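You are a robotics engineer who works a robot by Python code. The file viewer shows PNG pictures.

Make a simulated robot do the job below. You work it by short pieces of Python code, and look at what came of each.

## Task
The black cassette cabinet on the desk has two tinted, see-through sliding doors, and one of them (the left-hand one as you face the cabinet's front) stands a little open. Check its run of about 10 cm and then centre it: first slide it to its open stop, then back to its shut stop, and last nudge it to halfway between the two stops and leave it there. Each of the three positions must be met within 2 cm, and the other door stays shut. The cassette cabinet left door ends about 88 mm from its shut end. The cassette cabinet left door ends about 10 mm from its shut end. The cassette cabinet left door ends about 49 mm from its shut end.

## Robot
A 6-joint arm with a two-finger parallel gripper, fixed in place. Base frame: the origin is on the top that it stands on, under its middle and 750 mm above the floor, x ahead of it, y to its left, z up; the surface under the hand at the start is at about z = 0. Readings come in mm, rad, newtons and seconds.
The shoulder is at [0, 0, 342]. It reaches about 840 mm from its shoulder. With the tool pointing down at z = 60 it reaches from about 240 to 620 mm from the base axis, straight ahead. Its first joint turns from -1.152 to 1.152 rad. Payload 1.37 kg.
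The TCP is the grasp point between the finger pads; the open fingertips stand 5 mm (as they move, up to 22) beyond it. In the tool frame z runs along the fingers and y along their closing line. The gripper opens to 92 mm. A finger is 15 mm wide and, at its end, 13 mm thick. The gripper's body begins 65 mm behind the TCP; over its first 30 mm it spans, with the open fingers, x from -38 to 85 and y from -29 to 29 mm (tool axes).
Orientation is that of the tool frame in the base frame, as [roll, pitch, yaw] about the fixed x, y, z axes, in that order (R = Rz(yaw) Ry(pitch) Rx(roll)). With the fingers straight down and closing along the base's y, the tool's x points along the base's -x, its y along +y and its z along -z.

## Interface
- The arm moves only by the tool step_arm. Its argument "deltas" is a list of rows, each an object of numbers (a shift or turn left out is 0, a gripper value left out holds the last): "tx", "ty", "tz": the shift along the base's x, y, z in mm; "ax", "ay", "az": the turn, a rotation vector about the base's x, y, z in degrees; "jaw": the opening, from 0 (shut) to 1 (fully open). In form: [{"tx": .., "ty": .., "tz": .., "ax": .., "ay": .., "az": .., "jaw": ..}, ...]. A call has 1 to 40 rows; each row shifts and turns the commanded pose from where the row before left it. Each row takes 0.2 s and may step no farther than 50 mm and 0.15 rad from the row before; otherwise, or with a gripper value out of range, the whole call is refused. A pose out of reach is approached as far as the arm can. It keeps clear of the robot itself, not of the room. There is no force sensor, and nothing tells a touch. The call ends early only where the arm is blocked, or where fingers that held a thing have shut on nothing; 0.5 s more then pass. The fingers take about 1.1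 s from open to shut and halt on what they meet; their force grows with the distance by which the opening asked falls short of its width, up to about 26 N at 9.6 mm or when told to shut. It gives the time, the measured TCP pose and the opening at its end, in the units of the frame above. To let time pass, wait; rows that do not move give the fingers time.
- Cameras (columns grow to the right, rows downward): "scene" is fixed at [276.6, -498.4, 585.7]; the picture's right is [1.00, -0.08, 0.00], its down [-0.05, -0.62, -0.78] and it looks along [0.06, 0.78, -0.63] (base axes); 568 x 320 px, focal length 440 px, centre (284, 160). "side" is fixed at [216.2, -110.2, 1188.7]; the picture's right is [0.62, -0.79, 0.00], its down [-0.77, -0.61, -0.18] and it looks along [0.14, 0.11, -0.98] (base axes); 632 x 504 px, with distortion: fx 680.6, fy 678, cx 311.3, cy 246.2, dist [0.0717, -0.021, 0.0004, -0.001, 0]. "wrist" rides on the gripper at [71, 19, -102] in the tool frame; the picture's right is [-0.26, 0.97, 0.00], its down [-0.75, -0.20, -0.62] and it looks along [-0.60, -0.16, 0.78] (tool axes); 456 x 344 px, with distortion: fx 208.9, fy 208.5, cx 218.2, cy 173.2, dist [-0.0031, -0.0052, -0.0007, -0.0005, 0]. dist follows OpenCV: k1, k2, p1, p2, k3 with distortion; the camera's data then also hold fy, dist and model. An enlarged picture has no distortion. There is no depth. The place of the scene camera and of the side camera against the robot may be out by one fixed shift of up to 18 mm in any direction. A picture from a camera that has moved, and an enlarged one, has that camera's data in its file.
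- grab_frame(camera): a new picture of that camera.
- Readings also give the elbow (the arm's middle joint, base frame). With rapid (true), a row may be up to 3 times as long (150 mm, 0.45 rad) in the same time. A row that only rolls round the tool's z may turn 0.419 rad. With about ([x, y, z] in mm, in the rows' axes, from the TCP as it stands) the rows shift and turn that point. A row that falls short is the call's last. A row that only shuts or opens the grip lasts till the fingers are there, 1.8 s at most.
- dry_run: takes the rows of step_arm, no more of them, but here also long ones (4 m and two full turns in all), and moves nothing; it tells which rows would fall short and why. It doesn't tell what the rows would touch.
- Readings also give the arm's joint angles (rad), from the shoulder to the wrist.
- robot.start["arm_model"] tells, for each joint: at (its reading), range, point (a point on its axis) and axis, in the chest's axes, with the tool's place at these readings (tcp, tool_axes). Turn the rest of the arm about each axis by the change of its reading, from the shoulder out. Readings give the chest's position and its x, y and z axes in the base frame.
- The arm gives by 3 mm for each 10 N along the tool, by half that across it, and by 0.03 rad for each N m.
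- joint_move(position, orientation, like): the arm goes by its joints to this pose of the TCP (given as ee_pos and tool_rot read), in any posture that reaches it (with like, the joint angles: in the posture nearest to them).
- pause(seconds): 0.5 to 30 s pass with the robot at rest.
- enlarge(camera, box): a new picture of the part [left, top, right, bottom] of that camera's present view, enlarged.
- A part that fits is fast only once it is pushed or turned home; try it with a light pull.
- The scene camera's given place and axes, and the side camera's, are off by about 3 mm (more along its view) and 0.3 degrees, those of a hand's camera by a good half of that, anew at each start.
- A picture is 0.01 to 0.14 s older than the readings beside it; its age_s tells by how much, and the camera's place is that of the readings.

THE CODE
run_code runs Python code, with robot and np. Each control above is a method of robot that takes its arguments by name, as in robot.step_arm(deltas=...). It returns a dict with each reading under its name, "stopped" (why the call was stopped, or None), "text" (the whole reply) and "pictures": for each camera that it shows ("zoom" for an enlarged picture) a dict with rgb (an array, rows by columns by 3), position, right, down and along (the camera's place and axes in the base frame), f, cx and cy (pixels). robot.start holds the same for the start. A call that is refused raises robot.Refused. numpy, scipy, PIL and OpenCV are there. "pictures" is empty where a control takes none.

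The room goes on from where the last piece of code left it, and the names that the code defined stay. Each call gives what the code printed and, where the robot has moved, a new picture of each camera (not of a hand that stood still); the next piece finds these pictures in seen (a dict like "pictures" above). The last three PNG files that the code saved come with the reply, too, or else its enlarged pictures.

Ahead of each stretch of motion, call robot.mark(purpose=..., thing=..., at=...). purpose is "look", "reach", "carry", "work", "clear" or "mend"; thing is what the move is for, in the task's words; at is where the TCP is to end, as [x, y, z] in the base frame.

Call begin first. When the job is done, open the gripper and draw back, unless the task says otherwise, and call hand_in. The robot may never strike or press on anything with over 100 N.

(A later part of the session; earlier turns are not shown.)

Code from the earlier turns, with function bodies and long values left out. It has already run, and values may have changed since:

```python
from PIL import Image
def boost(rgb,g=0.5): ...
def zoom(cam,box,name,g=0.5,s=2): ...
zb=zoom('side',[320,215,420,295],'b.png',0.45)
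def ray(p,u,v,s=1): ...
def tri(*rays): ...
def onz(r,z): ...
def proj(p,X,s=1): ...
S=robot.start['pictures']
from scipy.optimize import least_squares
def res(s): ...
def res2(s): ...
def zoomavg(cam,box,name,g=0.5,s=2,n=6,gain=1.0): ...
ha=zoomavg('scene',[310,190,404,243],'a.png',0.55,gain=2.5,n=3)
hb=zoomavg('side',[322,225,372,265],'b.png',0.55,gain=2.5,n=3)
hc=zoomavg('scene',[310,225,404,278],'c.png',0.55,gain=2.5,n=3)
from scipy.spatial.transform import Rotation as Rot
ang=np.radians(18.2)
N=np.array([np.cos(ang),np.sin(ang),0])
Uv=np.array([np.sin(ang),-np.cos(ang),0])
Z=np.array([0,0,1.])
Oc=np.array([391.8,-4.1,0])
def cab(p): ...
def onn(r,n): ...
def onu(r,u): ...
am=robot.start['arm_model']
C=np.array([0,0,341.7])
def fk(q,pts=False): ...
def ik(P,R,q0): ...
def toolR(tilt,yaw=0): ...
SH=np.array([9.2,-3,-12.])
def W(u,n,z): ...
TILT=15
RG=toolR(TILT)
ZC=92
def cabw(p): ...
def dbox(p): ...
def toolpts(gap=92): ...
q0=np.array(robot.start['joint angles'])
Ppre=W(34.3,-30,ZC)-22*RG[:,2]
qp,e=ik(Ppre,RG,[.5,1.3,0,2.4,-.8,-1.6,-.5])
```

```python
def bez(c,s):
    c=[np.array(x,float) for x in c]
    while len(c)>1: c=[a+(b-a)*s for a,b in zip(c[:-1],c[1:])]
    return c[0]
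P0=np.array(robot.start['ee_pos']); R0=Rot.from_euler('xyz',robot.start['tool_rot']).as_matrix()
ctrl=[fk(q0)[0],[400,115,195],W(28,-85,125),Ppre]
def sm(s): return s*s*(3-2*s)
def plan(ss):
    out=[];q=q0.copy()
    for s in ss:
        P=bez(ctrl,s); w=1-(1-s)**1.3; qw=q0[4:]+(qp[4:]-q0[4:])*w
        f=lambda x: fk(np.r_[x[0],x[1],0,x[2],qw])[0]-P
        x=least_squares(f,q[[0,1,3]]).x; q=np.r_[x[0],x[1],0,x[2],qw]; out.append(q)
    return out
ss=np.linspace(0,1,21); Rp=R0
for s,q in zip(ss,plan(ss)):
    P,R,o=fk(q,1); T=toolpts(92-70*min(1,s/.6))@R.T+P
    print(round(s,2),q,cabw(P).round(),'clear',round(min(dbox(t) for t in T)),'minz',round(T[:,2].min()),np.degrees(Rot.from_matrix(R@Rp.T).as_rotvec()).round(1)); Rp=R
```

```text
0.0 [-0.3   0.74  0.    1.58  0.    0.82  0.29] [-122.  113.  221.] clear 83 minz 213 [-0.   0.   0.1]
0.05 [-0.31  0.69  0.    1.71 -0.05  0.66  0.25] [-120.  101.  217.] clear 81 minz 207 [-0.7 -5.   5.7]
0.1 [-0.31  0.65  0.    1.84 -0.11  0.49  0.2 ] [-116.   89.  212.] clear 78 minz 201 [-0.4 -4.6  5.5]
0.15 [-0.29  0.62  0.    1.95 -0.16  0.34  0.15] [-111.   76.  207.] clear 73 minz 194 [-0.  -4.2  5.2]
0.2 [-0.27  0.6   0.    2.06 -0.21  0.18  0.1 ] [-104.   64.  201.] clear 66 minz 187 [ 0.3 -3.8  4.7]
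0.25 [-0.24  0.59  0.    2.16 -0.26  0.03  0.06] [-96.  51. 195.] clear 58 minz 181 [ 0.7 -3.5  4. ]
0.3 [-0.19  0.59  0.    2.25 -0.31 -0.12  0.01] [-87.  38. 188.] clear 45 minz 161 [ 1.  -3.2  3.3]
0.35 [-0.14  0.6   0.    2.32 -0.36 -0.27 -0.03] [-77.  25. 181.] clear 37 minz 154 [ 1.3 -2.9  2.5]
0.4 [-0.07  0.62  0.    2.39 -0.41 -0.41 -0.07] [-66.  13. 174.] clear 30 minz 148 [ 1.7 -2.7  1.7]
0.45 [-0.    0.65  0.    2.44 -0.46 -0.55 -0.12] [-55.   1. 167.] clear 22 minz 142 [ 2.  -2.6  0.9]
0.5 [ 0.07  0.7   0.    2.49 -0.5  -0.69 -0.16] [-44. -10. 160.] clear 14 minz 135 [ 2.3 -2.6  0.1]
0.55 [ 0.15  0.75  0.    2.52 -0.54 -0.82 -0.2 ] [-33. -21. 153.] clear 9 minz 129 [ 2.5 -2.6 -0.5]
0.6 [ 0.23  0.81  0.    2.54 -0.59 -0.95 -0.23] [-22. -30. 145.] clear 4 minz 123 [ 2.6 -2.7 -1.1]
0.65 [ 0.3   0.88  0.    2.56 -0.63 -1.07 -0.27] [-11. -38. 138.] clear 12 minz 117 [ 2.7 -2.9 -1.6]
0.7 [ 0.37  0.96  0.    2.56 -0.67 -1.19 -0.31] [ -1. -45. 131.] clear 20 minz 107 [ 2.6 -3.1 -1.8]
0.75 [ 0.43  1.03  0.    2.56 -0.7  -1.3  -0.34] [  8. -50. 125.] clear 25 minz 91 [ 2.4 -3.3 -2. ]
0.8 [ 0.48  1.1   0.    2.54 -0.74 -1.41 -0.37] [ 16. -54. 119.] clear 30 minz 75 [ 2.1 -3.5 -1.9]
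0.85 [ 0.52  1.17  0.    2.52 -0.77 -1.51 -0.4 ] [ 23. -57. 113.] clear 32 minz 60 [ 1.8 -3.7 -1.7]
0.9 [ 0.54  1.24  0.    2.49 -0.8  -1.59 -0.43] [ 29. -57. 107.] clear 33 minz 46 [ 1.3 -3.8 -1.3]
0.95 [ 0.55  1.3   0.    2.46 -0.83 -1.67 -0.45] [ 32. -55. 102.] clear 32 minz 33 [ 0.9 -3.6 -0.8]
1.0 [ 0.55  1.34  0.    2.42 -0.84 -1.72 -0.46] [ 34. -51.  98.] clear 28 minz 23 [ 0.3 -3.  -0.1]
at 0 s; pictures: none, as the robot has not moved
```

```python
idx=[0,1,3,4,5,6]
GAP=22
def gapat(s): return 92-(92-GAP)*min(1,s/.45)
def qpath(x,ss):
    c=[q0[idx],x[:6],x[6:12],x[12:18],qp[idx]]
    out=[]
    for s in ss:
        q=np.zeros(7); q[idx]=bez(c,s); out.append(q)
    return out
ss=np.linspace(0,1,25)
def cost(x):
    qs=qpath(x,ss); F=[fk(q) for q in qs]; r=[]
    for i,(s,q,(P,R)) in enumerate(zip(ss,qs,F)):
        T=toolpts(gapat(s))@R.T+P
        r+=[5*max(0,min(40,28+60*(1-s))-min(dbox(t) for t in T)),5*max(0,23-T[:,2].min()),2000*max(0,q[3]-2.52)]
        if i: r+=list(P-F[i-1][0])+list(200*Rot.from_matrix(R@F[i-1][1].T).as_rotvec())+list(70*(q-qs[i-1]))
    return np.array(r)
pl=plan([0,.12,.25,.37,.5,.62,.75]); x0=np.r_[pl[2][idx],pl[4][idx],pl[6][idx]]
sol=least_squares(cost,x0,max_nfev=40); print(sol.cost)
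Rp=R0
for s,q in zip(ss,qpath(sol.x,ss)):
    P,R,o=fk(q,1); T=toolpts(gapat(s))@R.T+P
    print(round(s,2),q,cabw(P).round(),'clear',round(min(dbox(t) for t in T)),'minz',round(T[:,2].min()),np.degrees(Rot.from_matrix(R@Rp.T).as_rotvec()).round(1),o[5].round()); Rp=R
```

```text
5358.157265744153
0.0 [-0.3   0.74  0.    1.58  0.    0.82  0.29] [-122.  113.  221.] clear 83 minz 213 [-0.   0.   0.1] [470. 144. 415.]
0.04 [-0.29  0.71  0.    1.68 -0.02  0.7   0.29] [-117.  101.  213.] clear 76 minz 204 [-0.1 -2.7  0.9] [452. 135. 406.]
0.08 [-0.29  0.69  0.    1.78 -0.05  0.58  0.29] [-112.   88.  203.] clear 70 minz 195 [-0.  -2.4  0.8] [433. 127. 397.]
0.12 [-0.28  0.67  0.    1.88 -0.07  0.47  0.3 ] [-107.   75.  194.] clear 64 minz 185 [ 0.1 -2.2  0.8] [414. 118. 386.]
0.17 [-0.27  0.66  0.    1.97 -0.1   0.36  0.3 ] [-103.   61.  184.] clear 58 minz 174 [ 0.2 -2.   0.8] [395. 108. 375.]
0.21 [-0.25  0.66  0.    2.05 -0.13  0.24  0.31] [-98.  46. 174.] clear 52 minz 151 [ 0.4 -1.8  0.8] [377.  97. 364.]
0.25 [-0.23  0.66  0.    2.13 -0.17  0.13  0.31] [-93.  32. 164.] clear 50 minz 140 [ 0.6 -1.6  0.9] [360.  85. 353.]
0.29 [-0.21  0.66  0.    2.2  -0.2   0.02  0.31] [-87.  18. 155.] clear 48 minz 131 [ 0.8 -1.5  1. ] [344.  72. 342.]
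0.33 [-0.18  0.68  0.    2.27 -0.24 -0.08  0.3 ] [-81.   5. 146.] clear 46 minz 121 [ 1.  -1.4  1. ] [329.  58. 332.]
0.38 [-0.14  0.69  0.    2.32 -0.28 -0.19  0.29] [-75.  -7. 137.] clear 43 minz 112 [ 1.2 -1.3  1.1] [315.  44. 322.]
0.42 [-0.1   0.72  0.    2.37 -0.32 -0.29  0.27] [-69. -19. 129.] clear 42 minz 104 [ 1.4 -1.4  1.1] [302.  29. 312.]
0.46 [-0.05  0.74  0.    2.42 -0.37 -0.39  0.24] [-63. -29. 122.] clear 41 minz 96 [ 1.5 -1.5  1.1] [290.  14. 303.]
0.5 [ 0.01  0.78  0.    2.45 -0.41 -0.49  0.21] [-56. -38. 115.] clear 40 minz 89 [ 1.7 -1.7  1.1] [279.  -2. 293.]
0.54 [ 0.06  0.81  0.    2.48 -0.46 -0.59  0.17] [-49. -45. 109.] clear 40 minz 83 [ 1.8 -2.   1. ] [269. -17. 283.]
0.58 [ 0.12  0.85  0.    2.5  -0.5  -0.69  0.12] [-42. -51. 104.] clear 40 minz 77 [ 1.8 -2.4  0.9] [259. -32. 273.]
0.62 [ 0.19  0.9   0.    2.51 -0.55 -0.78  0.07] [-34. -55.  99.] clear 40 minz 72 [ 1.7 -2.9  0.8] [249. -47. 262.]
0.67 [ 0.25  0.94  0.    2.52 -0.59 -0.88  0.01] [-26. -59.  95.] clear 40 minz 68 [ 1.6 -3.4  0.6] [240. -62. 251.]
0.71 [ 0.32  0.99  0.    2.52 -0.63 -0.98 -0.05] [-16. -61.  91.] clear 40 minz 65 [ 1.3 -3.9  0.4] [231. -75. 239.]
0.75 [ 0.38  1.04  0.    2.52 -0.67 -1.08 -0.12] [ -7. -62.  89.] clear 40 minz 63 [ 1.  -4.4  0.1] [222. -88. 227.]
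0.79 [ 0.43  1.09  0.    2.51 -0.71 -1.18 -0.18] [  3. -62.  87.] clear 40 minz 63 [ 0.7 -4.9 -0.1] [213. -98. 214.]
0.83 [ 0.48  1.14  0.    2.49 -0.75 -1.28 -0.25] [ 13. -62.  87.] clear 38 minz 59 [ 0.3 -5.2 -0.4] [ 205. -107.  201.]
0.88 [ 0.52  1.19  0.    2.48 -0.78 -1.38 -0.31] [ 21. -61.  87.] clear 37 minz 48 [ 0.1 -5.5 -0.7] [ 198. -113.  187.]
0.92 [ 0.55  1.24  0.    2.46 -0.81 -1.49 -0.37] [ 28. -59.  89.] clear 35 minz 38 [-0.1 -5.7 -0.9] [ 192. -117.  174.]
0.96 [ 0.56  1.29  0.    2.44 -0.83 -1.6  -0.42] [ 33. -56.  93.] clear 32 minz 29 [-0.1 -5.7 -1. ] [ 188. -117.  160.]
1.0 [ 0.55  1.34  0.    2.42 -0.84 -1.72 -0.46] [ 34. -51.  98.] clear 28 minz 23 [ 0.2 -5.7 -1. ] [ 185. -114.  148.]
at 0 s; pictures: none, as the robot has not moved
```

```python
def rows_from(poses,P,R):
    rows=[]
    for p,r,g in poses:
        d=p-P; a=np.degrees(Rot.from_matrix(r@R.T).as_rotvec())
        row=dict(tx=float(d[0]),ty=float(d[1]),tz=float(d[2]),ax=float(a[0]),ay=float(a[1]),az=float(a[2]))
        if g is not None: row['jaw']=float(g/92)
        rows.append(row); P,R=p,r
    return rows
ss2=np.r_[0.03,0.08,0.133,0.185,0.236,0.287,np.linspace(0.338,0.97,14),1.0]
poses=[]
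dP=P0-fk(q0)[0]
for s,q in zip(ss2,qpath(sol.x,ss2)):
    P,R=fk(q); poses.append((P+dP*(1-s),Rot.from_matrix(R).as_matrix(),gapat(s)))
    if .2<s<.4: print(s,q)
poses[-1]=(Ppre,RG,GAP)
rows=rows_from(poses,P0,R0)
ext=[(W(u,n,ZC)-22*RG[:,2],RG,None) for u,n in [(34,7),(98,7),(21,7),(59,7),(59,-50)]]
print(robot.dry_run(deltas=rows_from(poses+ext,P0,R0))['text'])
```

```text
0.236 [-0.24  0.66  0.    2.1  -0.16  0.17  0.31]
0.287 [-0.21  0.66  0.    2.19 -0.2   0.04  0.31]
0.338 [-0.17  0.68  0.    2.27 -0.25 -0.09  0.3 ]
0.38661538461538464 [-0.13  0.7   0.    2.34 -0.29 -0.21  0.28]
every row is in reach
at 0 s; pictures: scene, wrist, side
```

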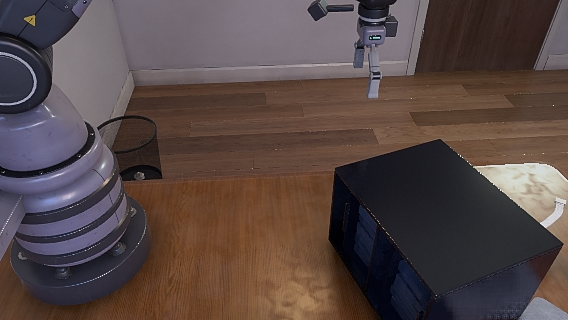

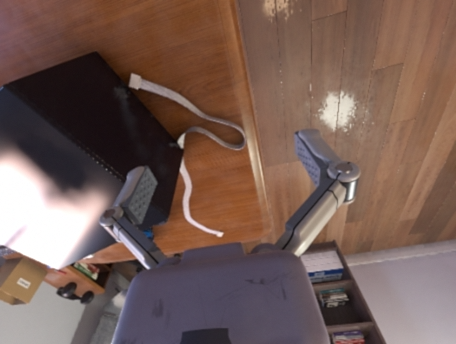

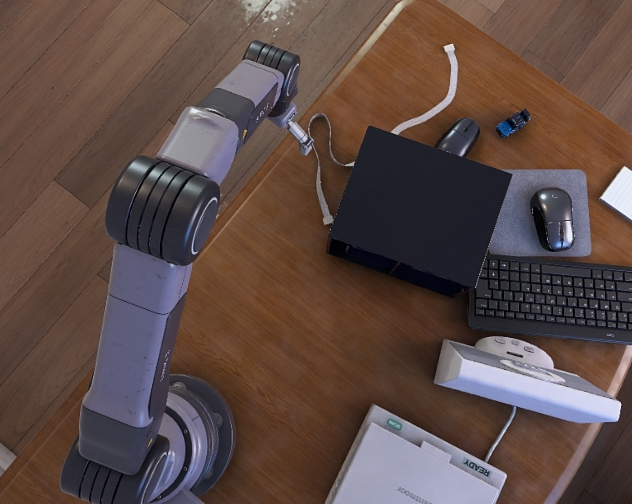

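```python
GAP=16
poses=[(p,r,gapat(s)) for (p,r,g),s in zip(poses,ss2)]
rows=rows_from(poses,P0,R0)
robot.mark(purpose='reach',thing='cassette cabinet left door handle',at=[float(v) for v in Ppre])
r=robot.step_arm(deltas=rows); print(r['text'],r['stopped'])
print(Ppre,Rot.from_matrix(RG).as_euler('xyz'))
```

```text
clock: 4.7
ee_pos: [362.6, -55.2, 97.5]
tool_rot: [-3.14, 1.307, -2.822]
finger_gap: 15.6
joint angles: [0.55, 1.339, 0.0, 2.428, -0.838, -1.728, -0.468]
elbow: [300.6, -185.1, 395.5]
joints allow a turn about the tool's z of: [3.316, -2.443]
chest position: [-0.3, 0.0, 341.5]
chest axes: [[1.0, 0.0, 0.0], [0.0, 1.0, 0.0], [0.0, 0.0, 1.0]] None
[363.03 -55.69  97.69] [-3.14  1.31 -2.82]
at 5 s; pictures: scene, wrist, side
```

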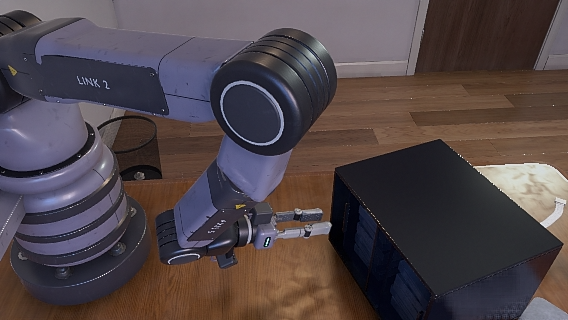

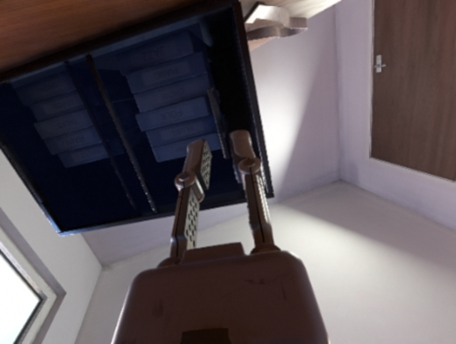

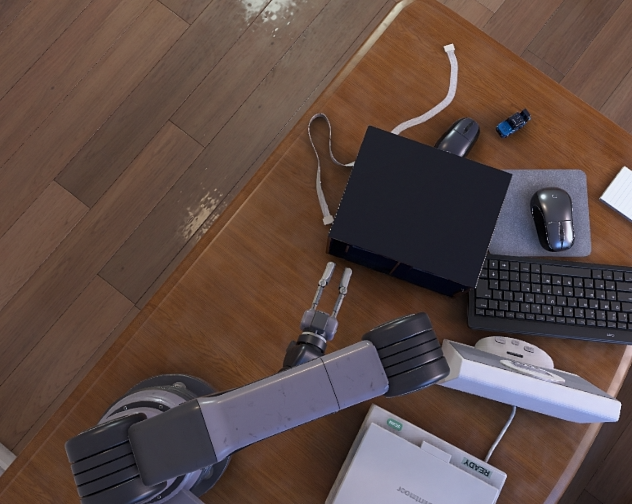

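```python
fa=zoomavg('scene',[275,193,369,246],'a.png',0.6,gain=1.5,n=2)
fb=zoomavg('side',[300,228,385,296],'b.png',0.6,gain=1.3,n=2)
fw=zoomavg('wrist',[160,75,290,195],'c.png',0.55,gain=2,n=2)
for z in(150,250,350): print(onz(ray(S['side'],447,341),z),onz(ray(S['side'],435,382),z))
```

```text
a.png (320, 568, 3) 2654.2 54.6 -199.2
b.png (504, 632, 3) 5030.1 85.8 134.8
c.png (347, 456, 3) 602.0 208.1 283.7
[ 377.5 -243.7  150. ] [ 317.3 -265.2  150. ]
[ 362.  -230.9  250. ] [ 307.5 -250.2  250. ]
[ 346.4 -218.   350. ] [ 297.8 -235.3  350. ]
at 5 s; pictures: a.png, b.png, c.png
```

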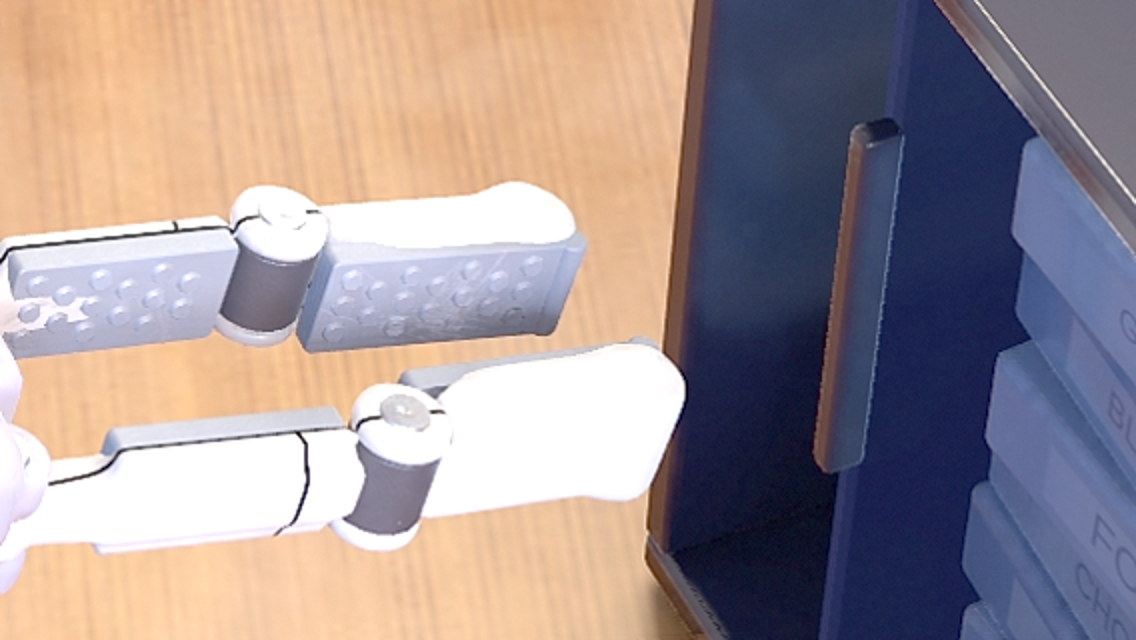

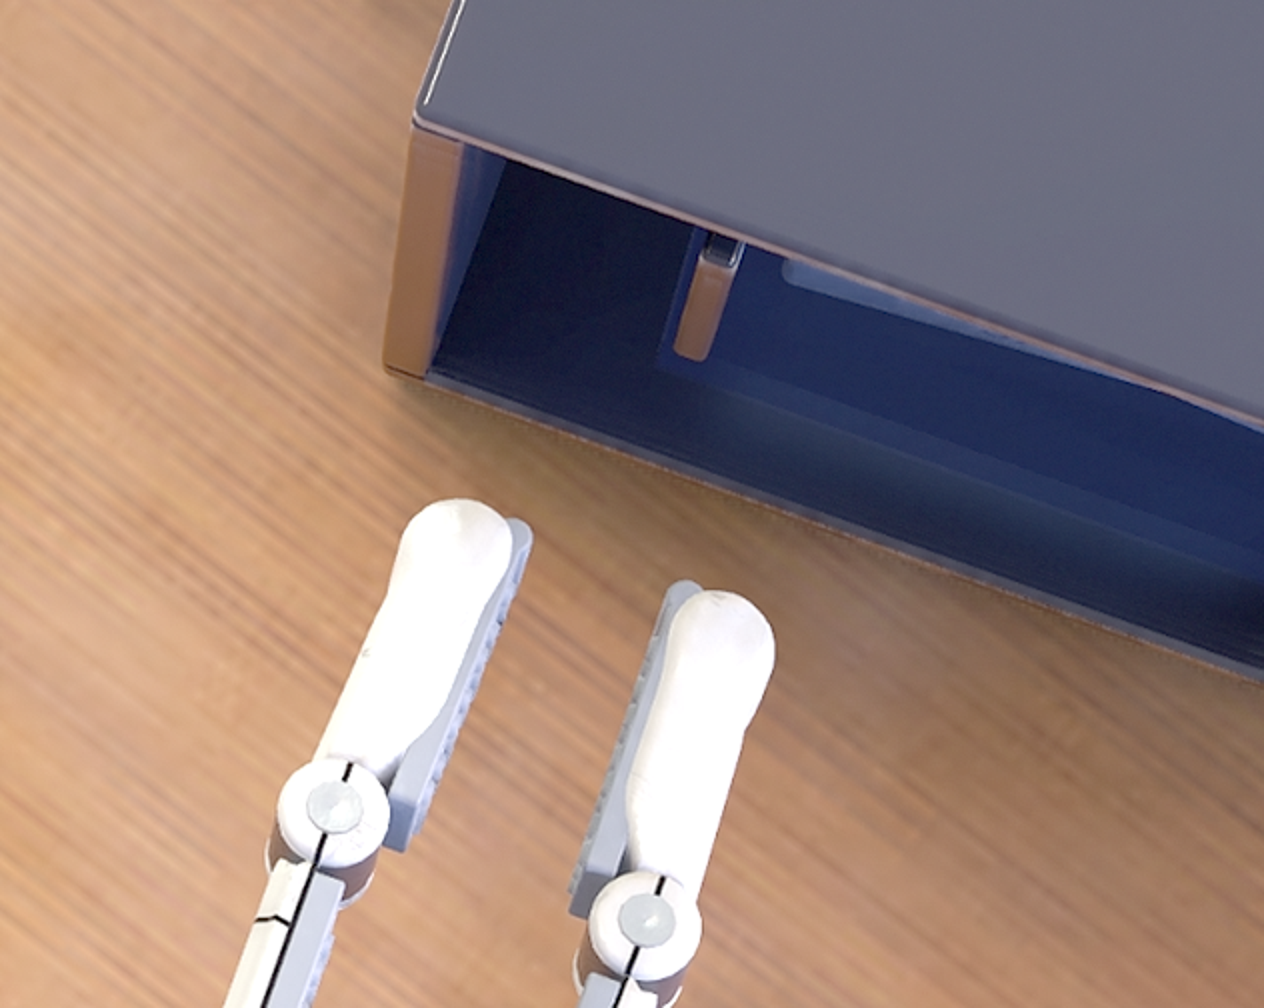

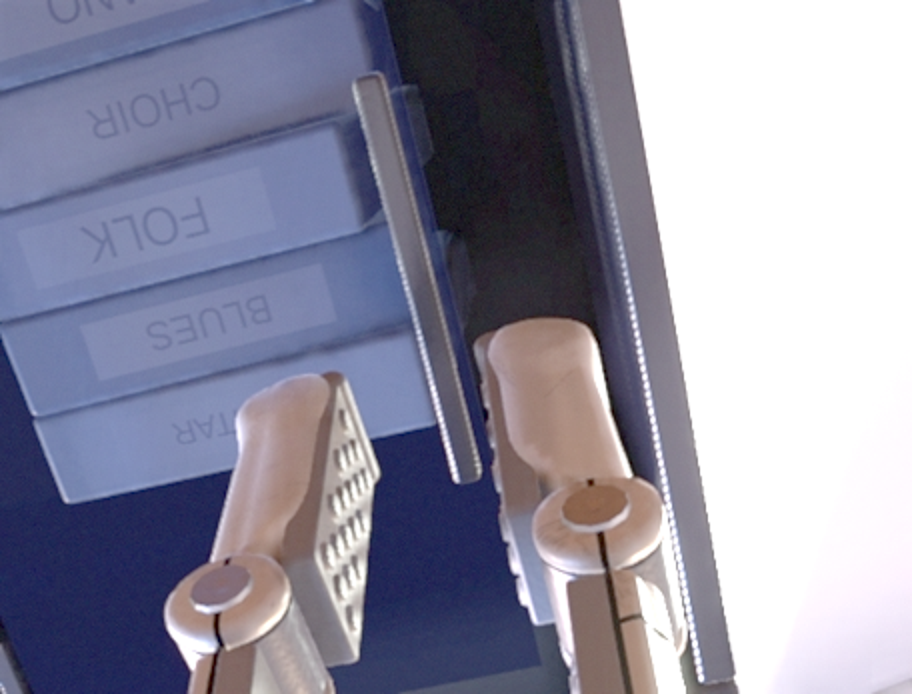

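```python
for nm,a,b in [('Lpad tip',(584,240),(526,521)),('Rpad tip',(647,339),(682,580)),('Lpin',(283,212),(334,804)),('Rpin',(405,408),(647,919)),('h',(862,150),(735,269))]:
    t=tri(ray(fa,*a,2),ray(fb,*b,2)); print(nm,cab(t[0]),t[1])
for nm,b in [('L outer',(402,540)),('L inner',(533,538)),('R inner',(667,592)),('R outer',(773,665)),('L end',(478,502)),('R end',(738,592))]:
    print(nm,cab(onz(ray(fb,*b,2),107)))
print('tcp',cabw(r['ee_pos']))
# wrist check of the bar
for uv in [(369,77),(467,481)]:
    o,d=ray(fw,*uv,2); c=cabw(o); t=(4.3-c[1])/(d@N); print(cabw(o+d*t))
```

```text
Lpad tip [ 23.9 -27.1 106.6] [np.float64(0.8), np.float64(0.8)]
Rpad tip [ 42.  -27.5 106.6] [np.float64(0.8), np.float64(0.8)]
Lpin [ 15.1 -64.8 118.1] [np.float64(0.7), np.float64(0.7)]
Rpin [ 50.7 -65.1 118.7] [np.float64(0.6), np.float64(0.6)]
h [ 36.2   4.2 121.7] [np.float64(0.7), np.float64(0.7)]
L outer [ 12.2 -33.  107. ]
L inner [ 25.5 -28.  107. ]
R inner [ 41.2 -28.6 107. ]
R outer [ 54.7 -32.2 107. ]
L end [ 18.5 -26.2 107. ]
R end [ 48.5 -26.  107. ]
tcp [ 33.7 -51.5  97.5]
[34.55  4.3  56.99]
[ 35.32   4.3  115.84]
at 5 s; pictures: none, as the robot has not moved
```

```python
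def lin(d,fr,jaw=None):
    rows=[]
    fr=np.array(fr,float); fr/=fr.sum()
    for f in fr:
        row=dict(tx=float(d[0]*f),ty=float(d[1]*f),tz=float(d[2]*f))
        if jaw is not None: row['jaw']=jaw
        rows.append(row)
    return rows
d=1.0*Uv+35.5*N
Pc=Ppre+d
robot.mark(purpose='reach',thing='cassette cabinet left door handle',at=[float(v) for v in Pc])
r=robot.step_arm(deltas=lin(d,[7,11,9,5.5,3])); print(r['text'],r['stopped'],cabw(r['ee_pos']))
fa=zoomavg('scene',[295,190,389,243],'a.png',0.6,gain=1.5,n=2)
fb=zoomavg('side',[315,228,375,276],'b.png',0.6,gain=1.3,n=2)
fw=zoomavg('wrist',[160,75,290,195],'c.png',0.55,gain=2,n=2)
```

```text
clock: 6.1
ee_pos: [396.0, -45.4, 97.7]
tool_rot: [-3.142, 1.307, -2.824]
finger_gap: 15.6
joint angles: [0.442, 1.3, 0.0, 2.358, -0.73, -1.691, -0.349]
elbow: [320.9, -150.5, 407.9]
joints allow a turn about the tool's z of: [3.316, -2.618]
chest position: [-0.3, 0.0, 341.5]
chest axes: [[1.0, 0.0, 0.0], [0.0, 1.0, 0.0], [0.0, 0.0, 1.0]] None [ 34.82 -16.71  97.7 ]
a.png (320, 568, 3) 2654.2 -66.2 -181.1
b.png (504, 632, 3) 7123.7 -36.6 191.0
c.png (347, 456, 3) 602.0 208.1 283.7
at 6 s; pictures: scene, wrist, side, a.png, b.png, c.png
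```

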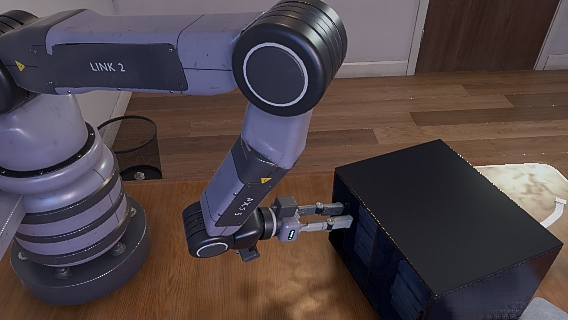

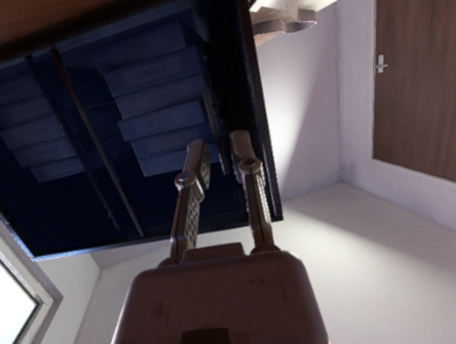

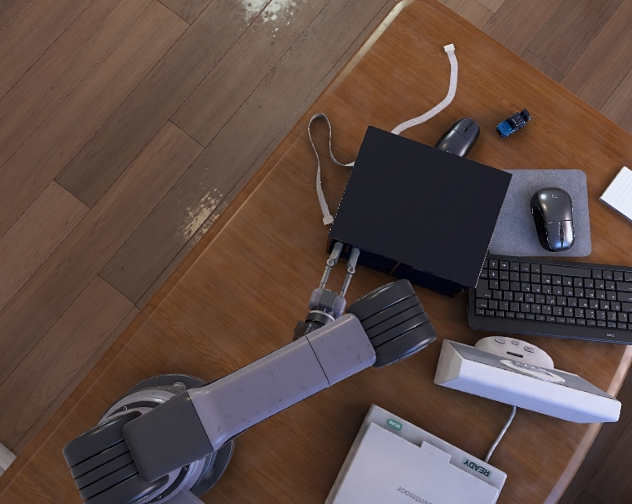

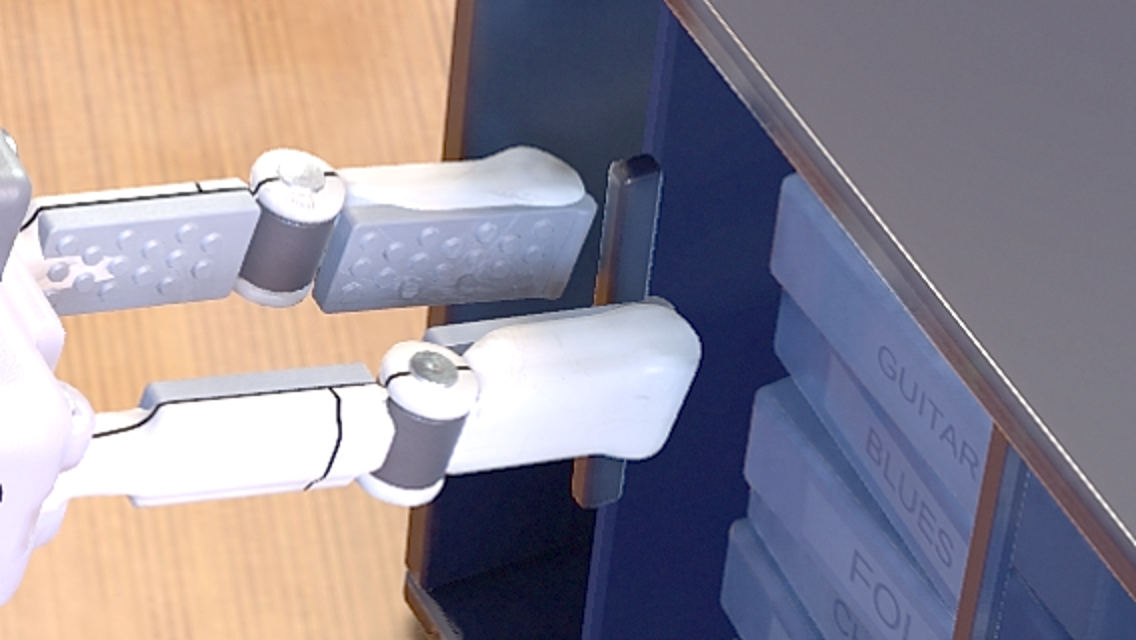

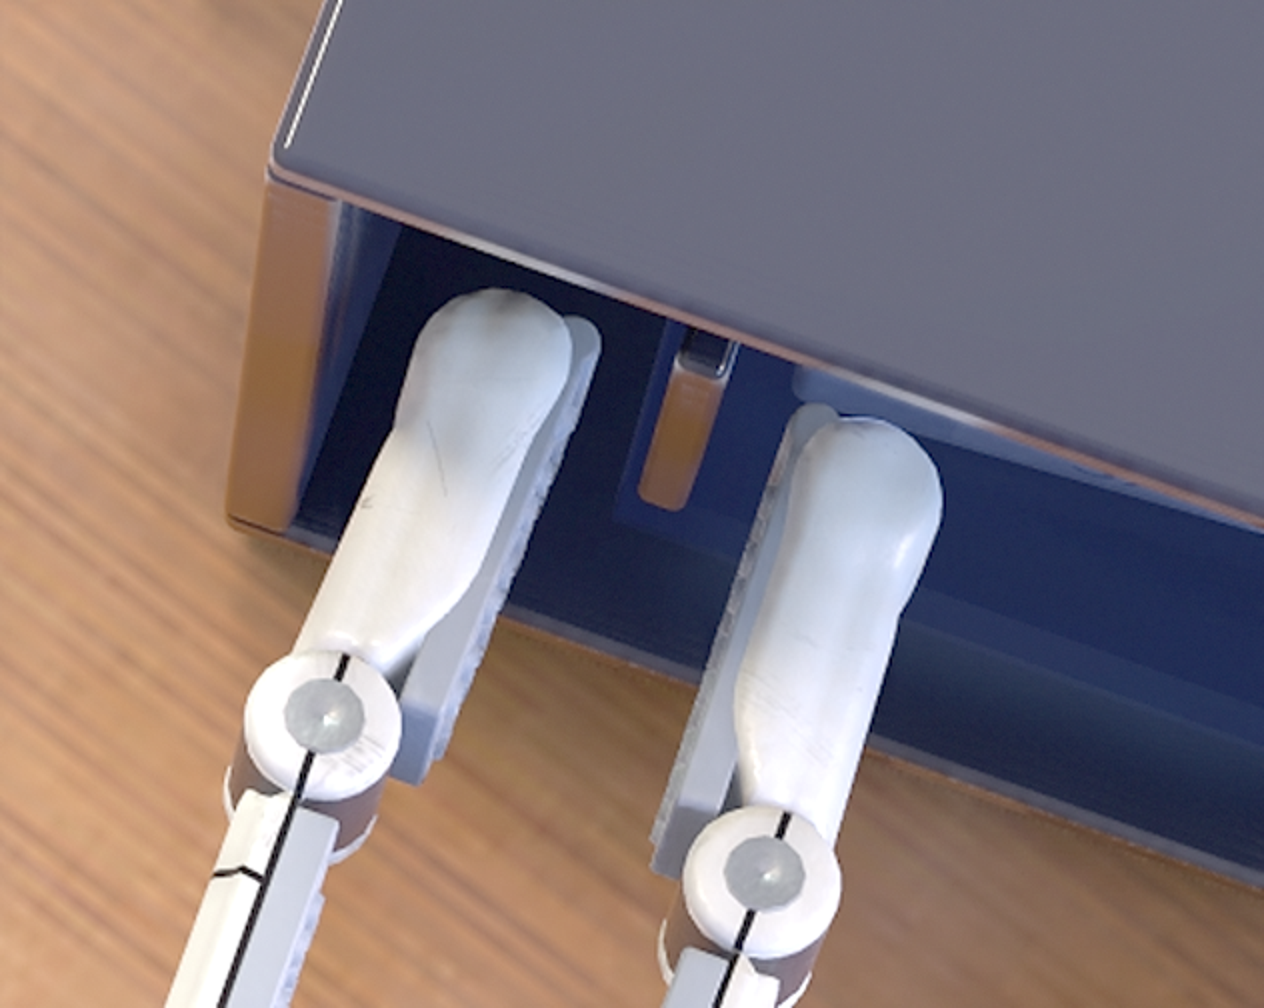

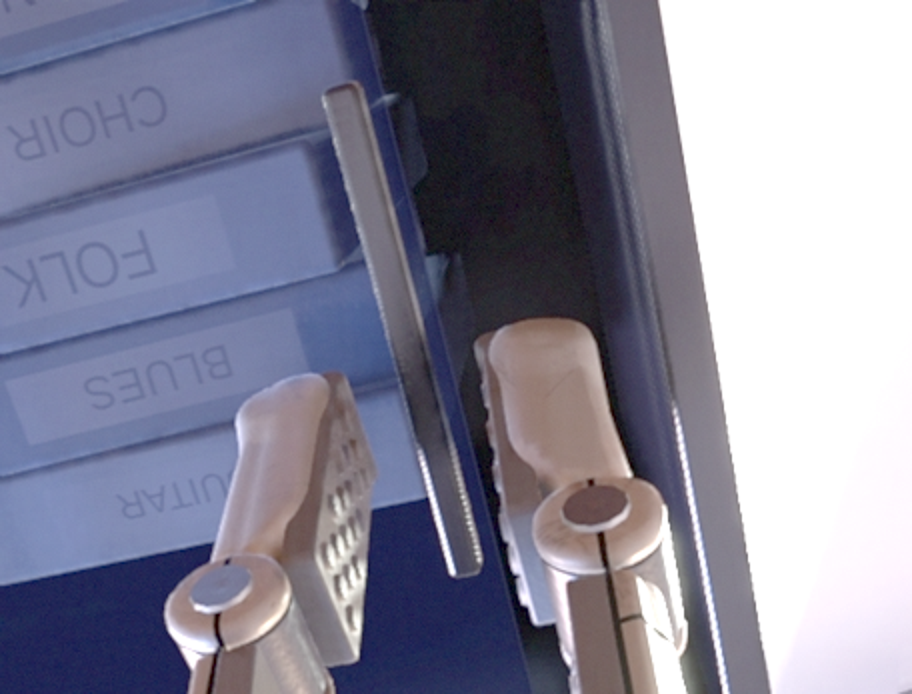

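```python
for nm,a,b in [('Lpad tip',(595,203),(590,320)),('Rpad tip',(658,298),(818,404)),('Lpin',(301,175),(324,715)),('Rpin',(434,366),(764,873)),('h',(621,184),(724,379))]:
    t=tri(ray(fa,*a,2),ray(fb,*b,2)); print(nm,cab(t[0]),t[1])
for nm,b in [('L outer',(412,350)),('L inner',(602,345)),('R inner',(794,417)),('R outer',(941,522)),('L end',(522,292)),('R end',(892,422))]:
    print(nm,cab(onz(ray(fb,*b,2),106)))
print('bar rear edge',cab(onu(ray(fa,658,220,2),36.3)),'bar front-left edge',cab(onu(ray(fa,602,220,2),32.3)))
print('door edge front/back',cab(onu(ray(fa,650,80,2),30.3)),cab(onu(ray(fa,671,80,2),30.3)))
```

```text
Lpad tip [ 24.8   8.2 106.8] [np.float64(0.5), np.float64(0.5)]
Rpad tip [ 43.4   7.3 107.6] [np.float64(1.0), np.float64(1.0)]
Lpin [ 16.2 -29.8 118.3] [np.float64(0.6), np.float64(0.6)]
Rpin [ 51.7 -29.8 118.5] [np.float64(0.4), np.float64(0.4)]
h [ 36.1   4.2 122. ] [np.float64(0.7), np.float64(0.7)]
L outer [ 12.8   1.9 106. ]
L inner [ 26.5   7.3 106. ]
R inner [ 42.4   6.9 106. ]
R outer [ 55.7   3.  106. ]
L end [ 19.3   9.1 106. ]
R end [ 49.6   9.2 106. ]
bar rear edge [ 36.3   9.5 113.8] bar front-left edge [ 32.3   3.9 112.2]
door edge front/back [ 30.3   9.7 132.5] [ 30.3  12.8 131.3]
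at 6 s; pictures: none, as the robot has not moved
```

```python
r=robot.step_arm(deltas=[dict(jaw=0.0)]); print(r['text'],r['stopped'],cabw(r['ee_pos']))
fa=zoomavg('scene',[295,190,389,243],'a.png',0.6,gain=1.5,n=2)
fb=zoomavg('side',[315,228,375,276],'b.png',0.6,gain=1.3,n=2)
fw=zoomavg('wrist',[160,75,290,195],'c.png',0.55,gain=2,n=2)
```

```text
clock: 6.8
ee_pos: [396.1, -45.3, 97.7]
tool_rot: [-3.142, 1.307, -2.824]
finger_gap: 4.3
joint angles: [0.442, 1.3, 0.0, 2.358, -0.73, -1.691, -0.349]
elbow: [320.9, -150.5, 407.9]
joints allow a turn about the tool's z of: [3.316, -2.618]
chest position: [-0.3, 0.0, 341.5]
chest axes: [[1.0, 0.0, 0.0], [0.0, 1.0, 0.0], [0.0, 0.0, 1.0]] None [ 34.76 -16.59  97.7 ]
a.png (320, 568, 3) 2654.2 -66.2 -181.1
b.png (504, 632, 3) 7123.7 -36.6 191.0
c.png (347, 456, 3) 602.0 208.1 283.7
at 7 s; pictures: scene, wrist, side, a.png, b.png, c.png
```

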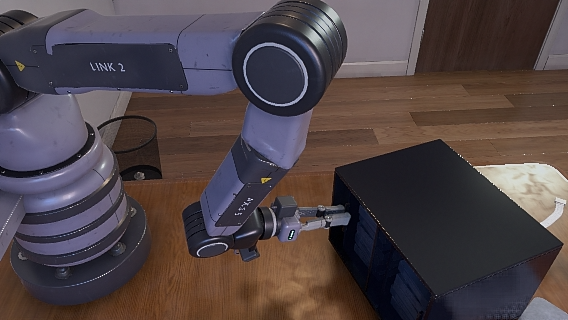

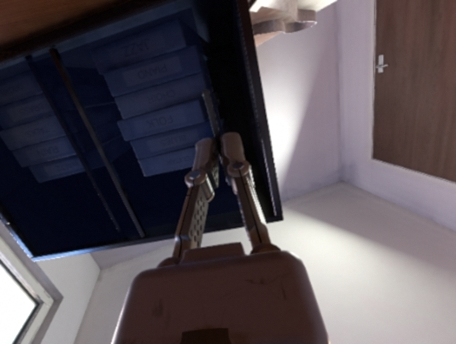

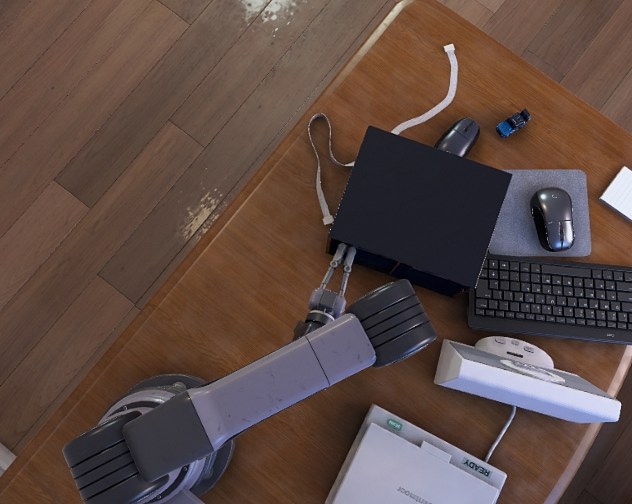

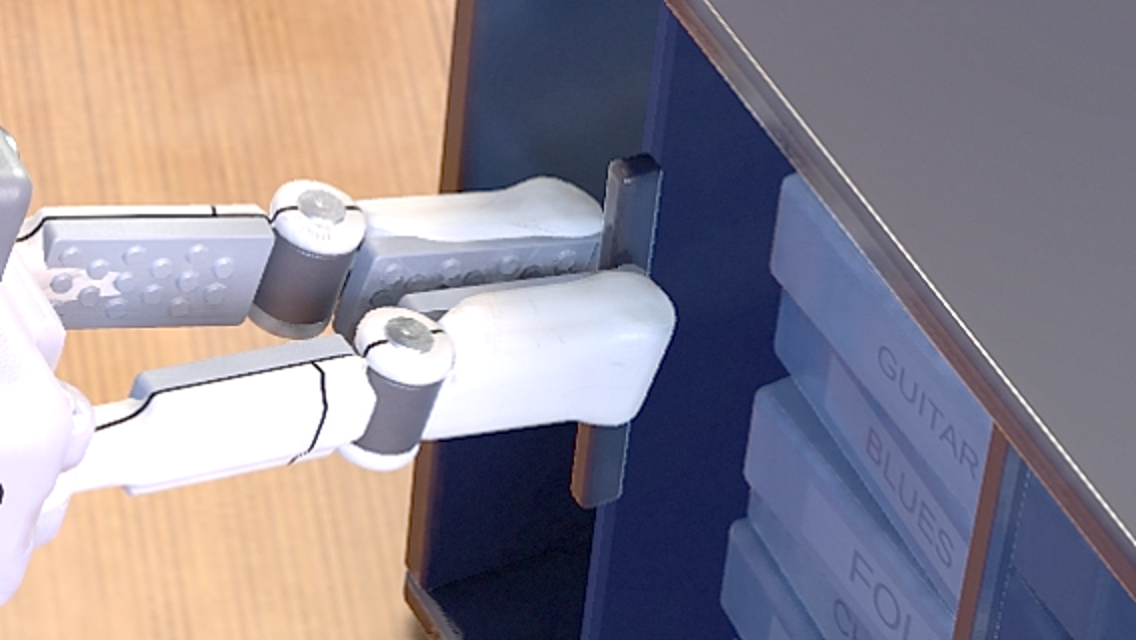

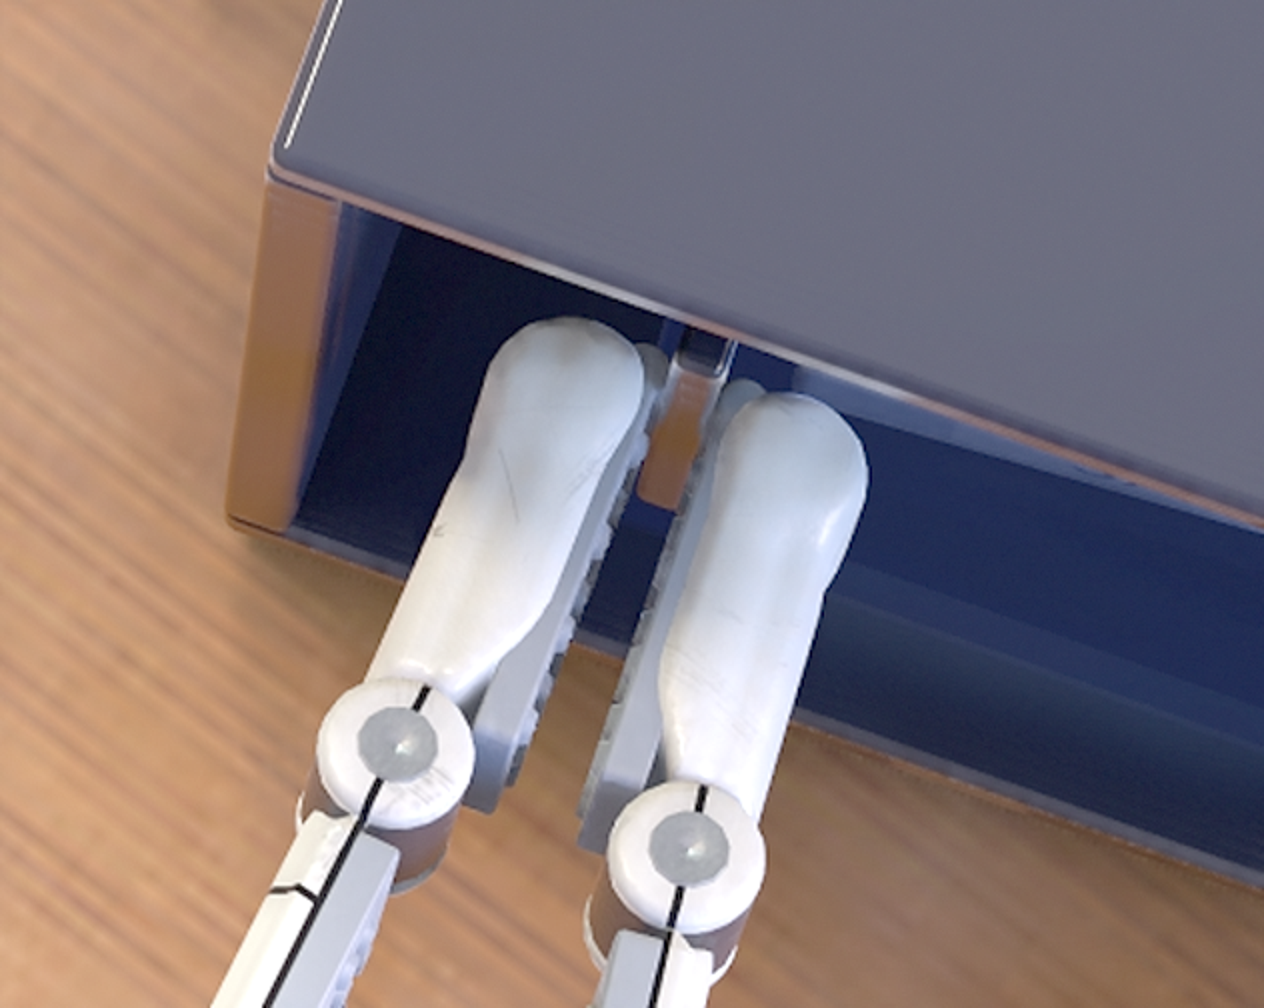

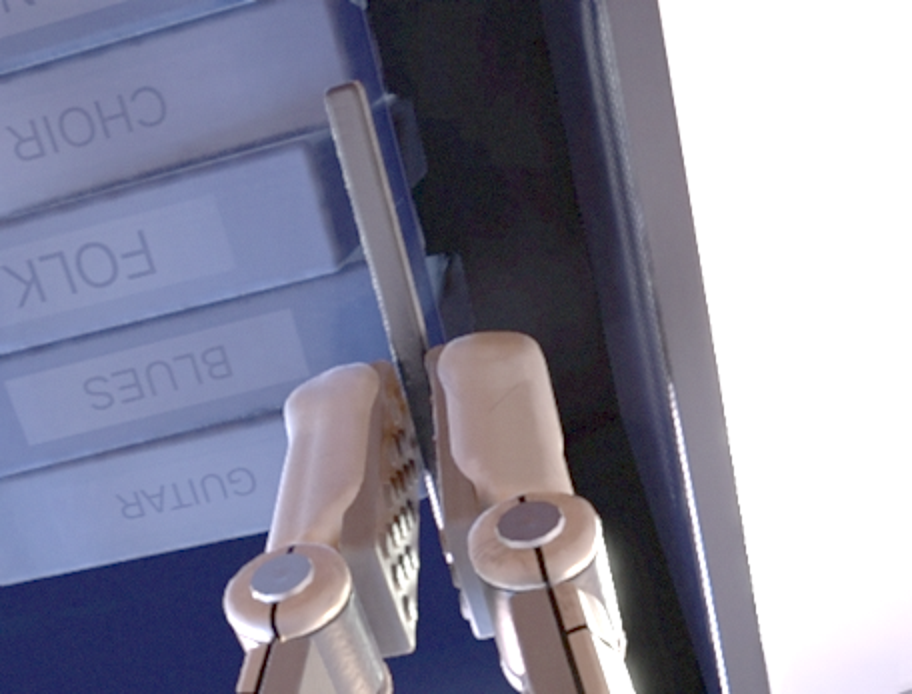

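```python
d=64.5*Uv; Pc=Pc+d
robot.mark(purpose='work',thing='cassette cabinet left door, to its open stop',at=[float(v) for v in Pc])
r=robot.step_arm(deltas=lin(d,[3,6,9,10,10,10,8,5.5,3])); print(r['text'],r['stopped'],cabw(r['ee_pos']))
fa=zoomavg('scene',[315,215,409,268],'a.png',0.6,gain=1.5,n=2)
fb=zoomavg('side',[320,215,420,295],'b.png',0.6,gain=1.3,n=2)
fw=zoomavg('wrist',[160,75,290,195],'c.png',0.55,gain=2,n=2)
```

```text
clock: 8.8
ee_pos: [415.8, -105.2, 98.4]
tool_rot: [3.139, 1.307, -2.829]
finger_gap: 4.3
joint angles: [0.604, 1.253, 0.0, 2.215, -0.878, -1.511, -0.258]
elbow: [289.4, -198.6, 426.3]
joints allow a turn about the tool's z of: [3.142, -2.618]
chest position: [-0.3, 0.0, 341.5]
chest axes: [[1.0, 0.0, 0.0], [0.0, 1.0, 0.0], [0.0, 0.0, 1.0]] None [ 97.81 -16.58  98.4 ]
a.png (320, 568, 3) 2654.2 -186.9 -332.1
b.png (504, 632, 3) 4274.2 -52.2 196.5
c.png (347, 456, 3) 602.0 208.1 283.7
at 9 s; pictures: scene, wrist, side, a.png, b.png, c.png
```

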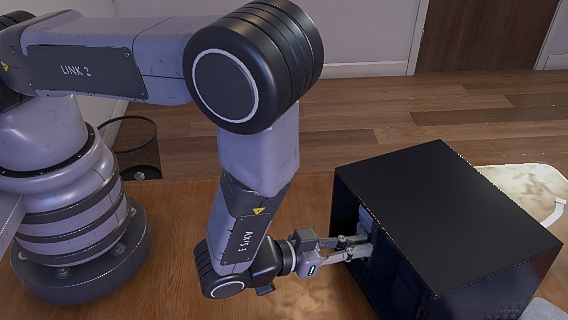

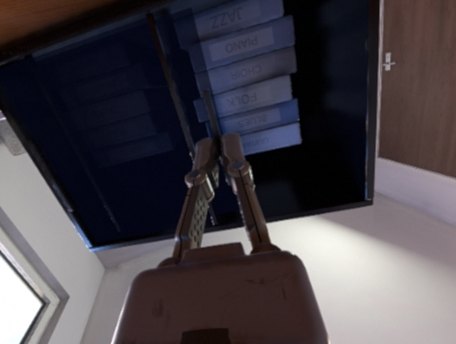

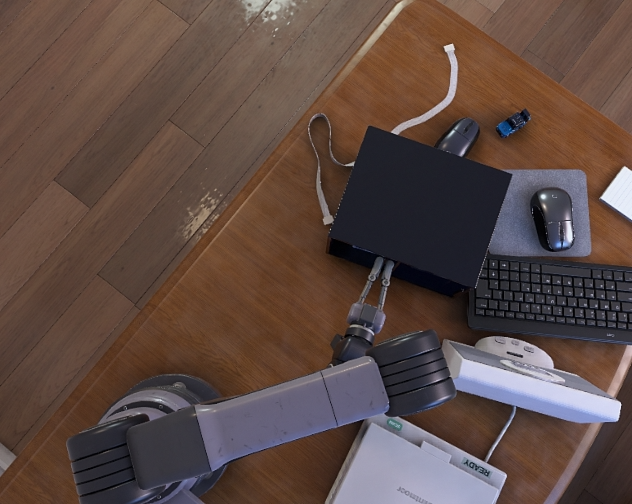

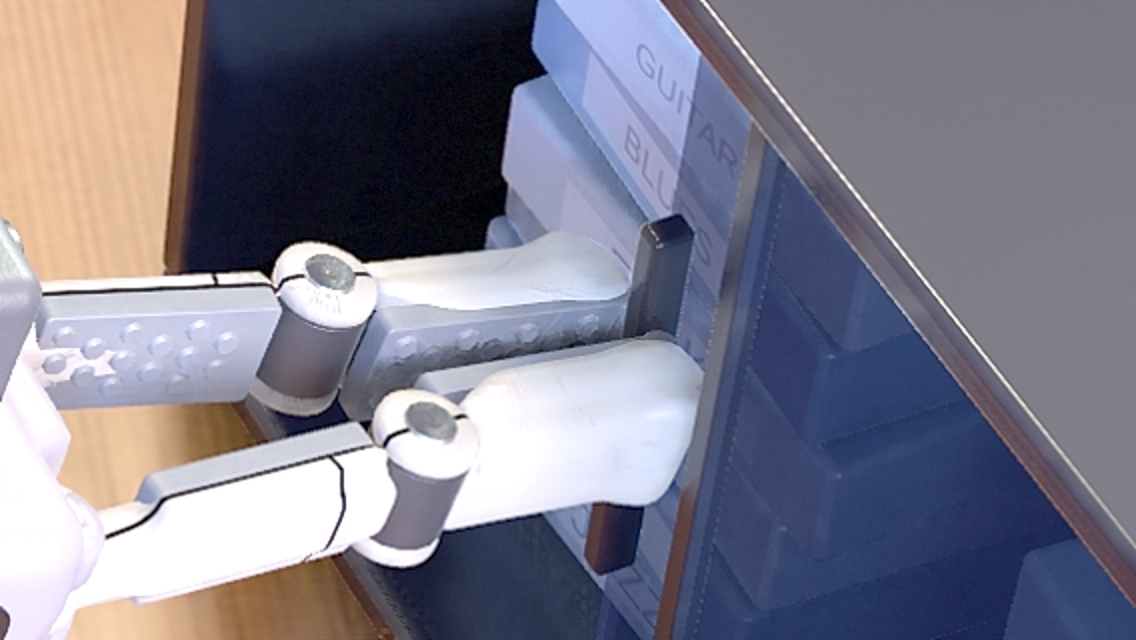

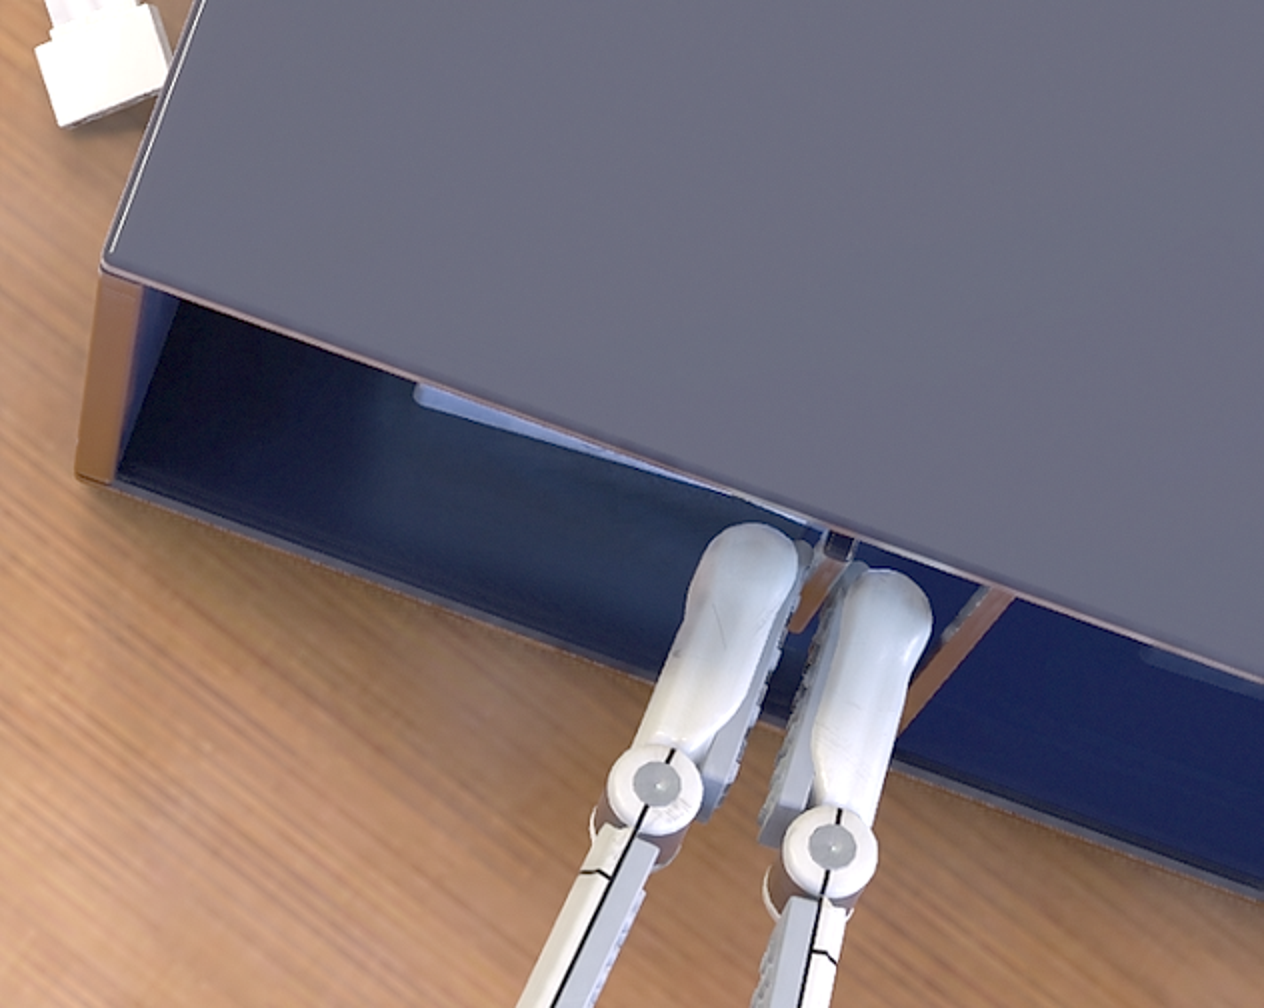

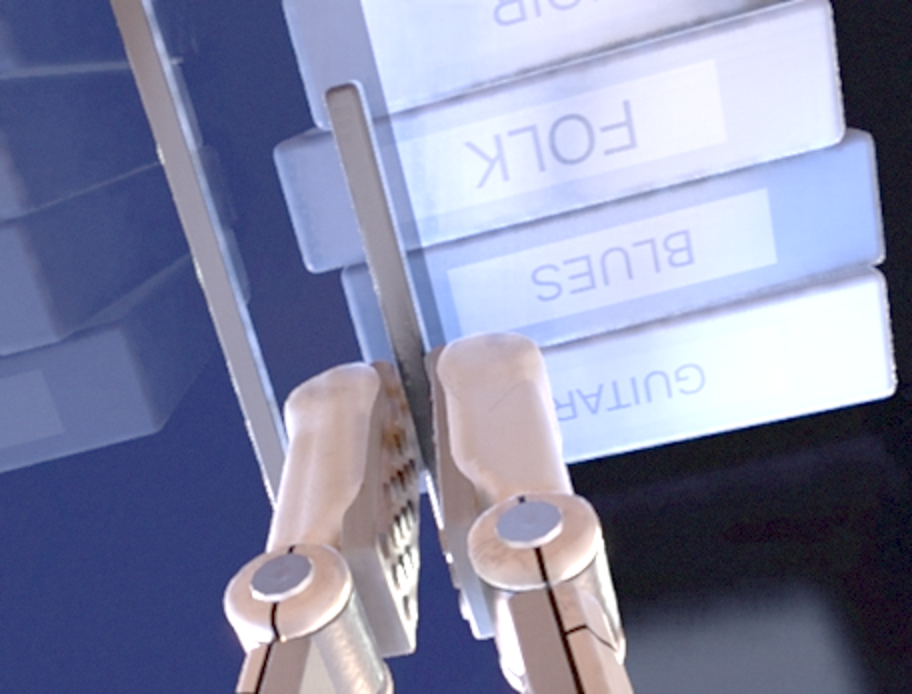

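```python
t=tri(ray(fa,657,250,2),ray(fb,848,564,2)); print(cab(t[0]),t[1],'q',cab(t[0])[0]-36.2+24)
print('finger outer',cab(onz(ray(fb,931,632,2),106)))
```

```text
[100.1   4.5 120.8] [np.float64(0.0), np.float64(0.0)] q 87.89999999999999
finger outer [113.7   2.6 106. ]
at 9 s; pictures: none, as the robot has not moved
```

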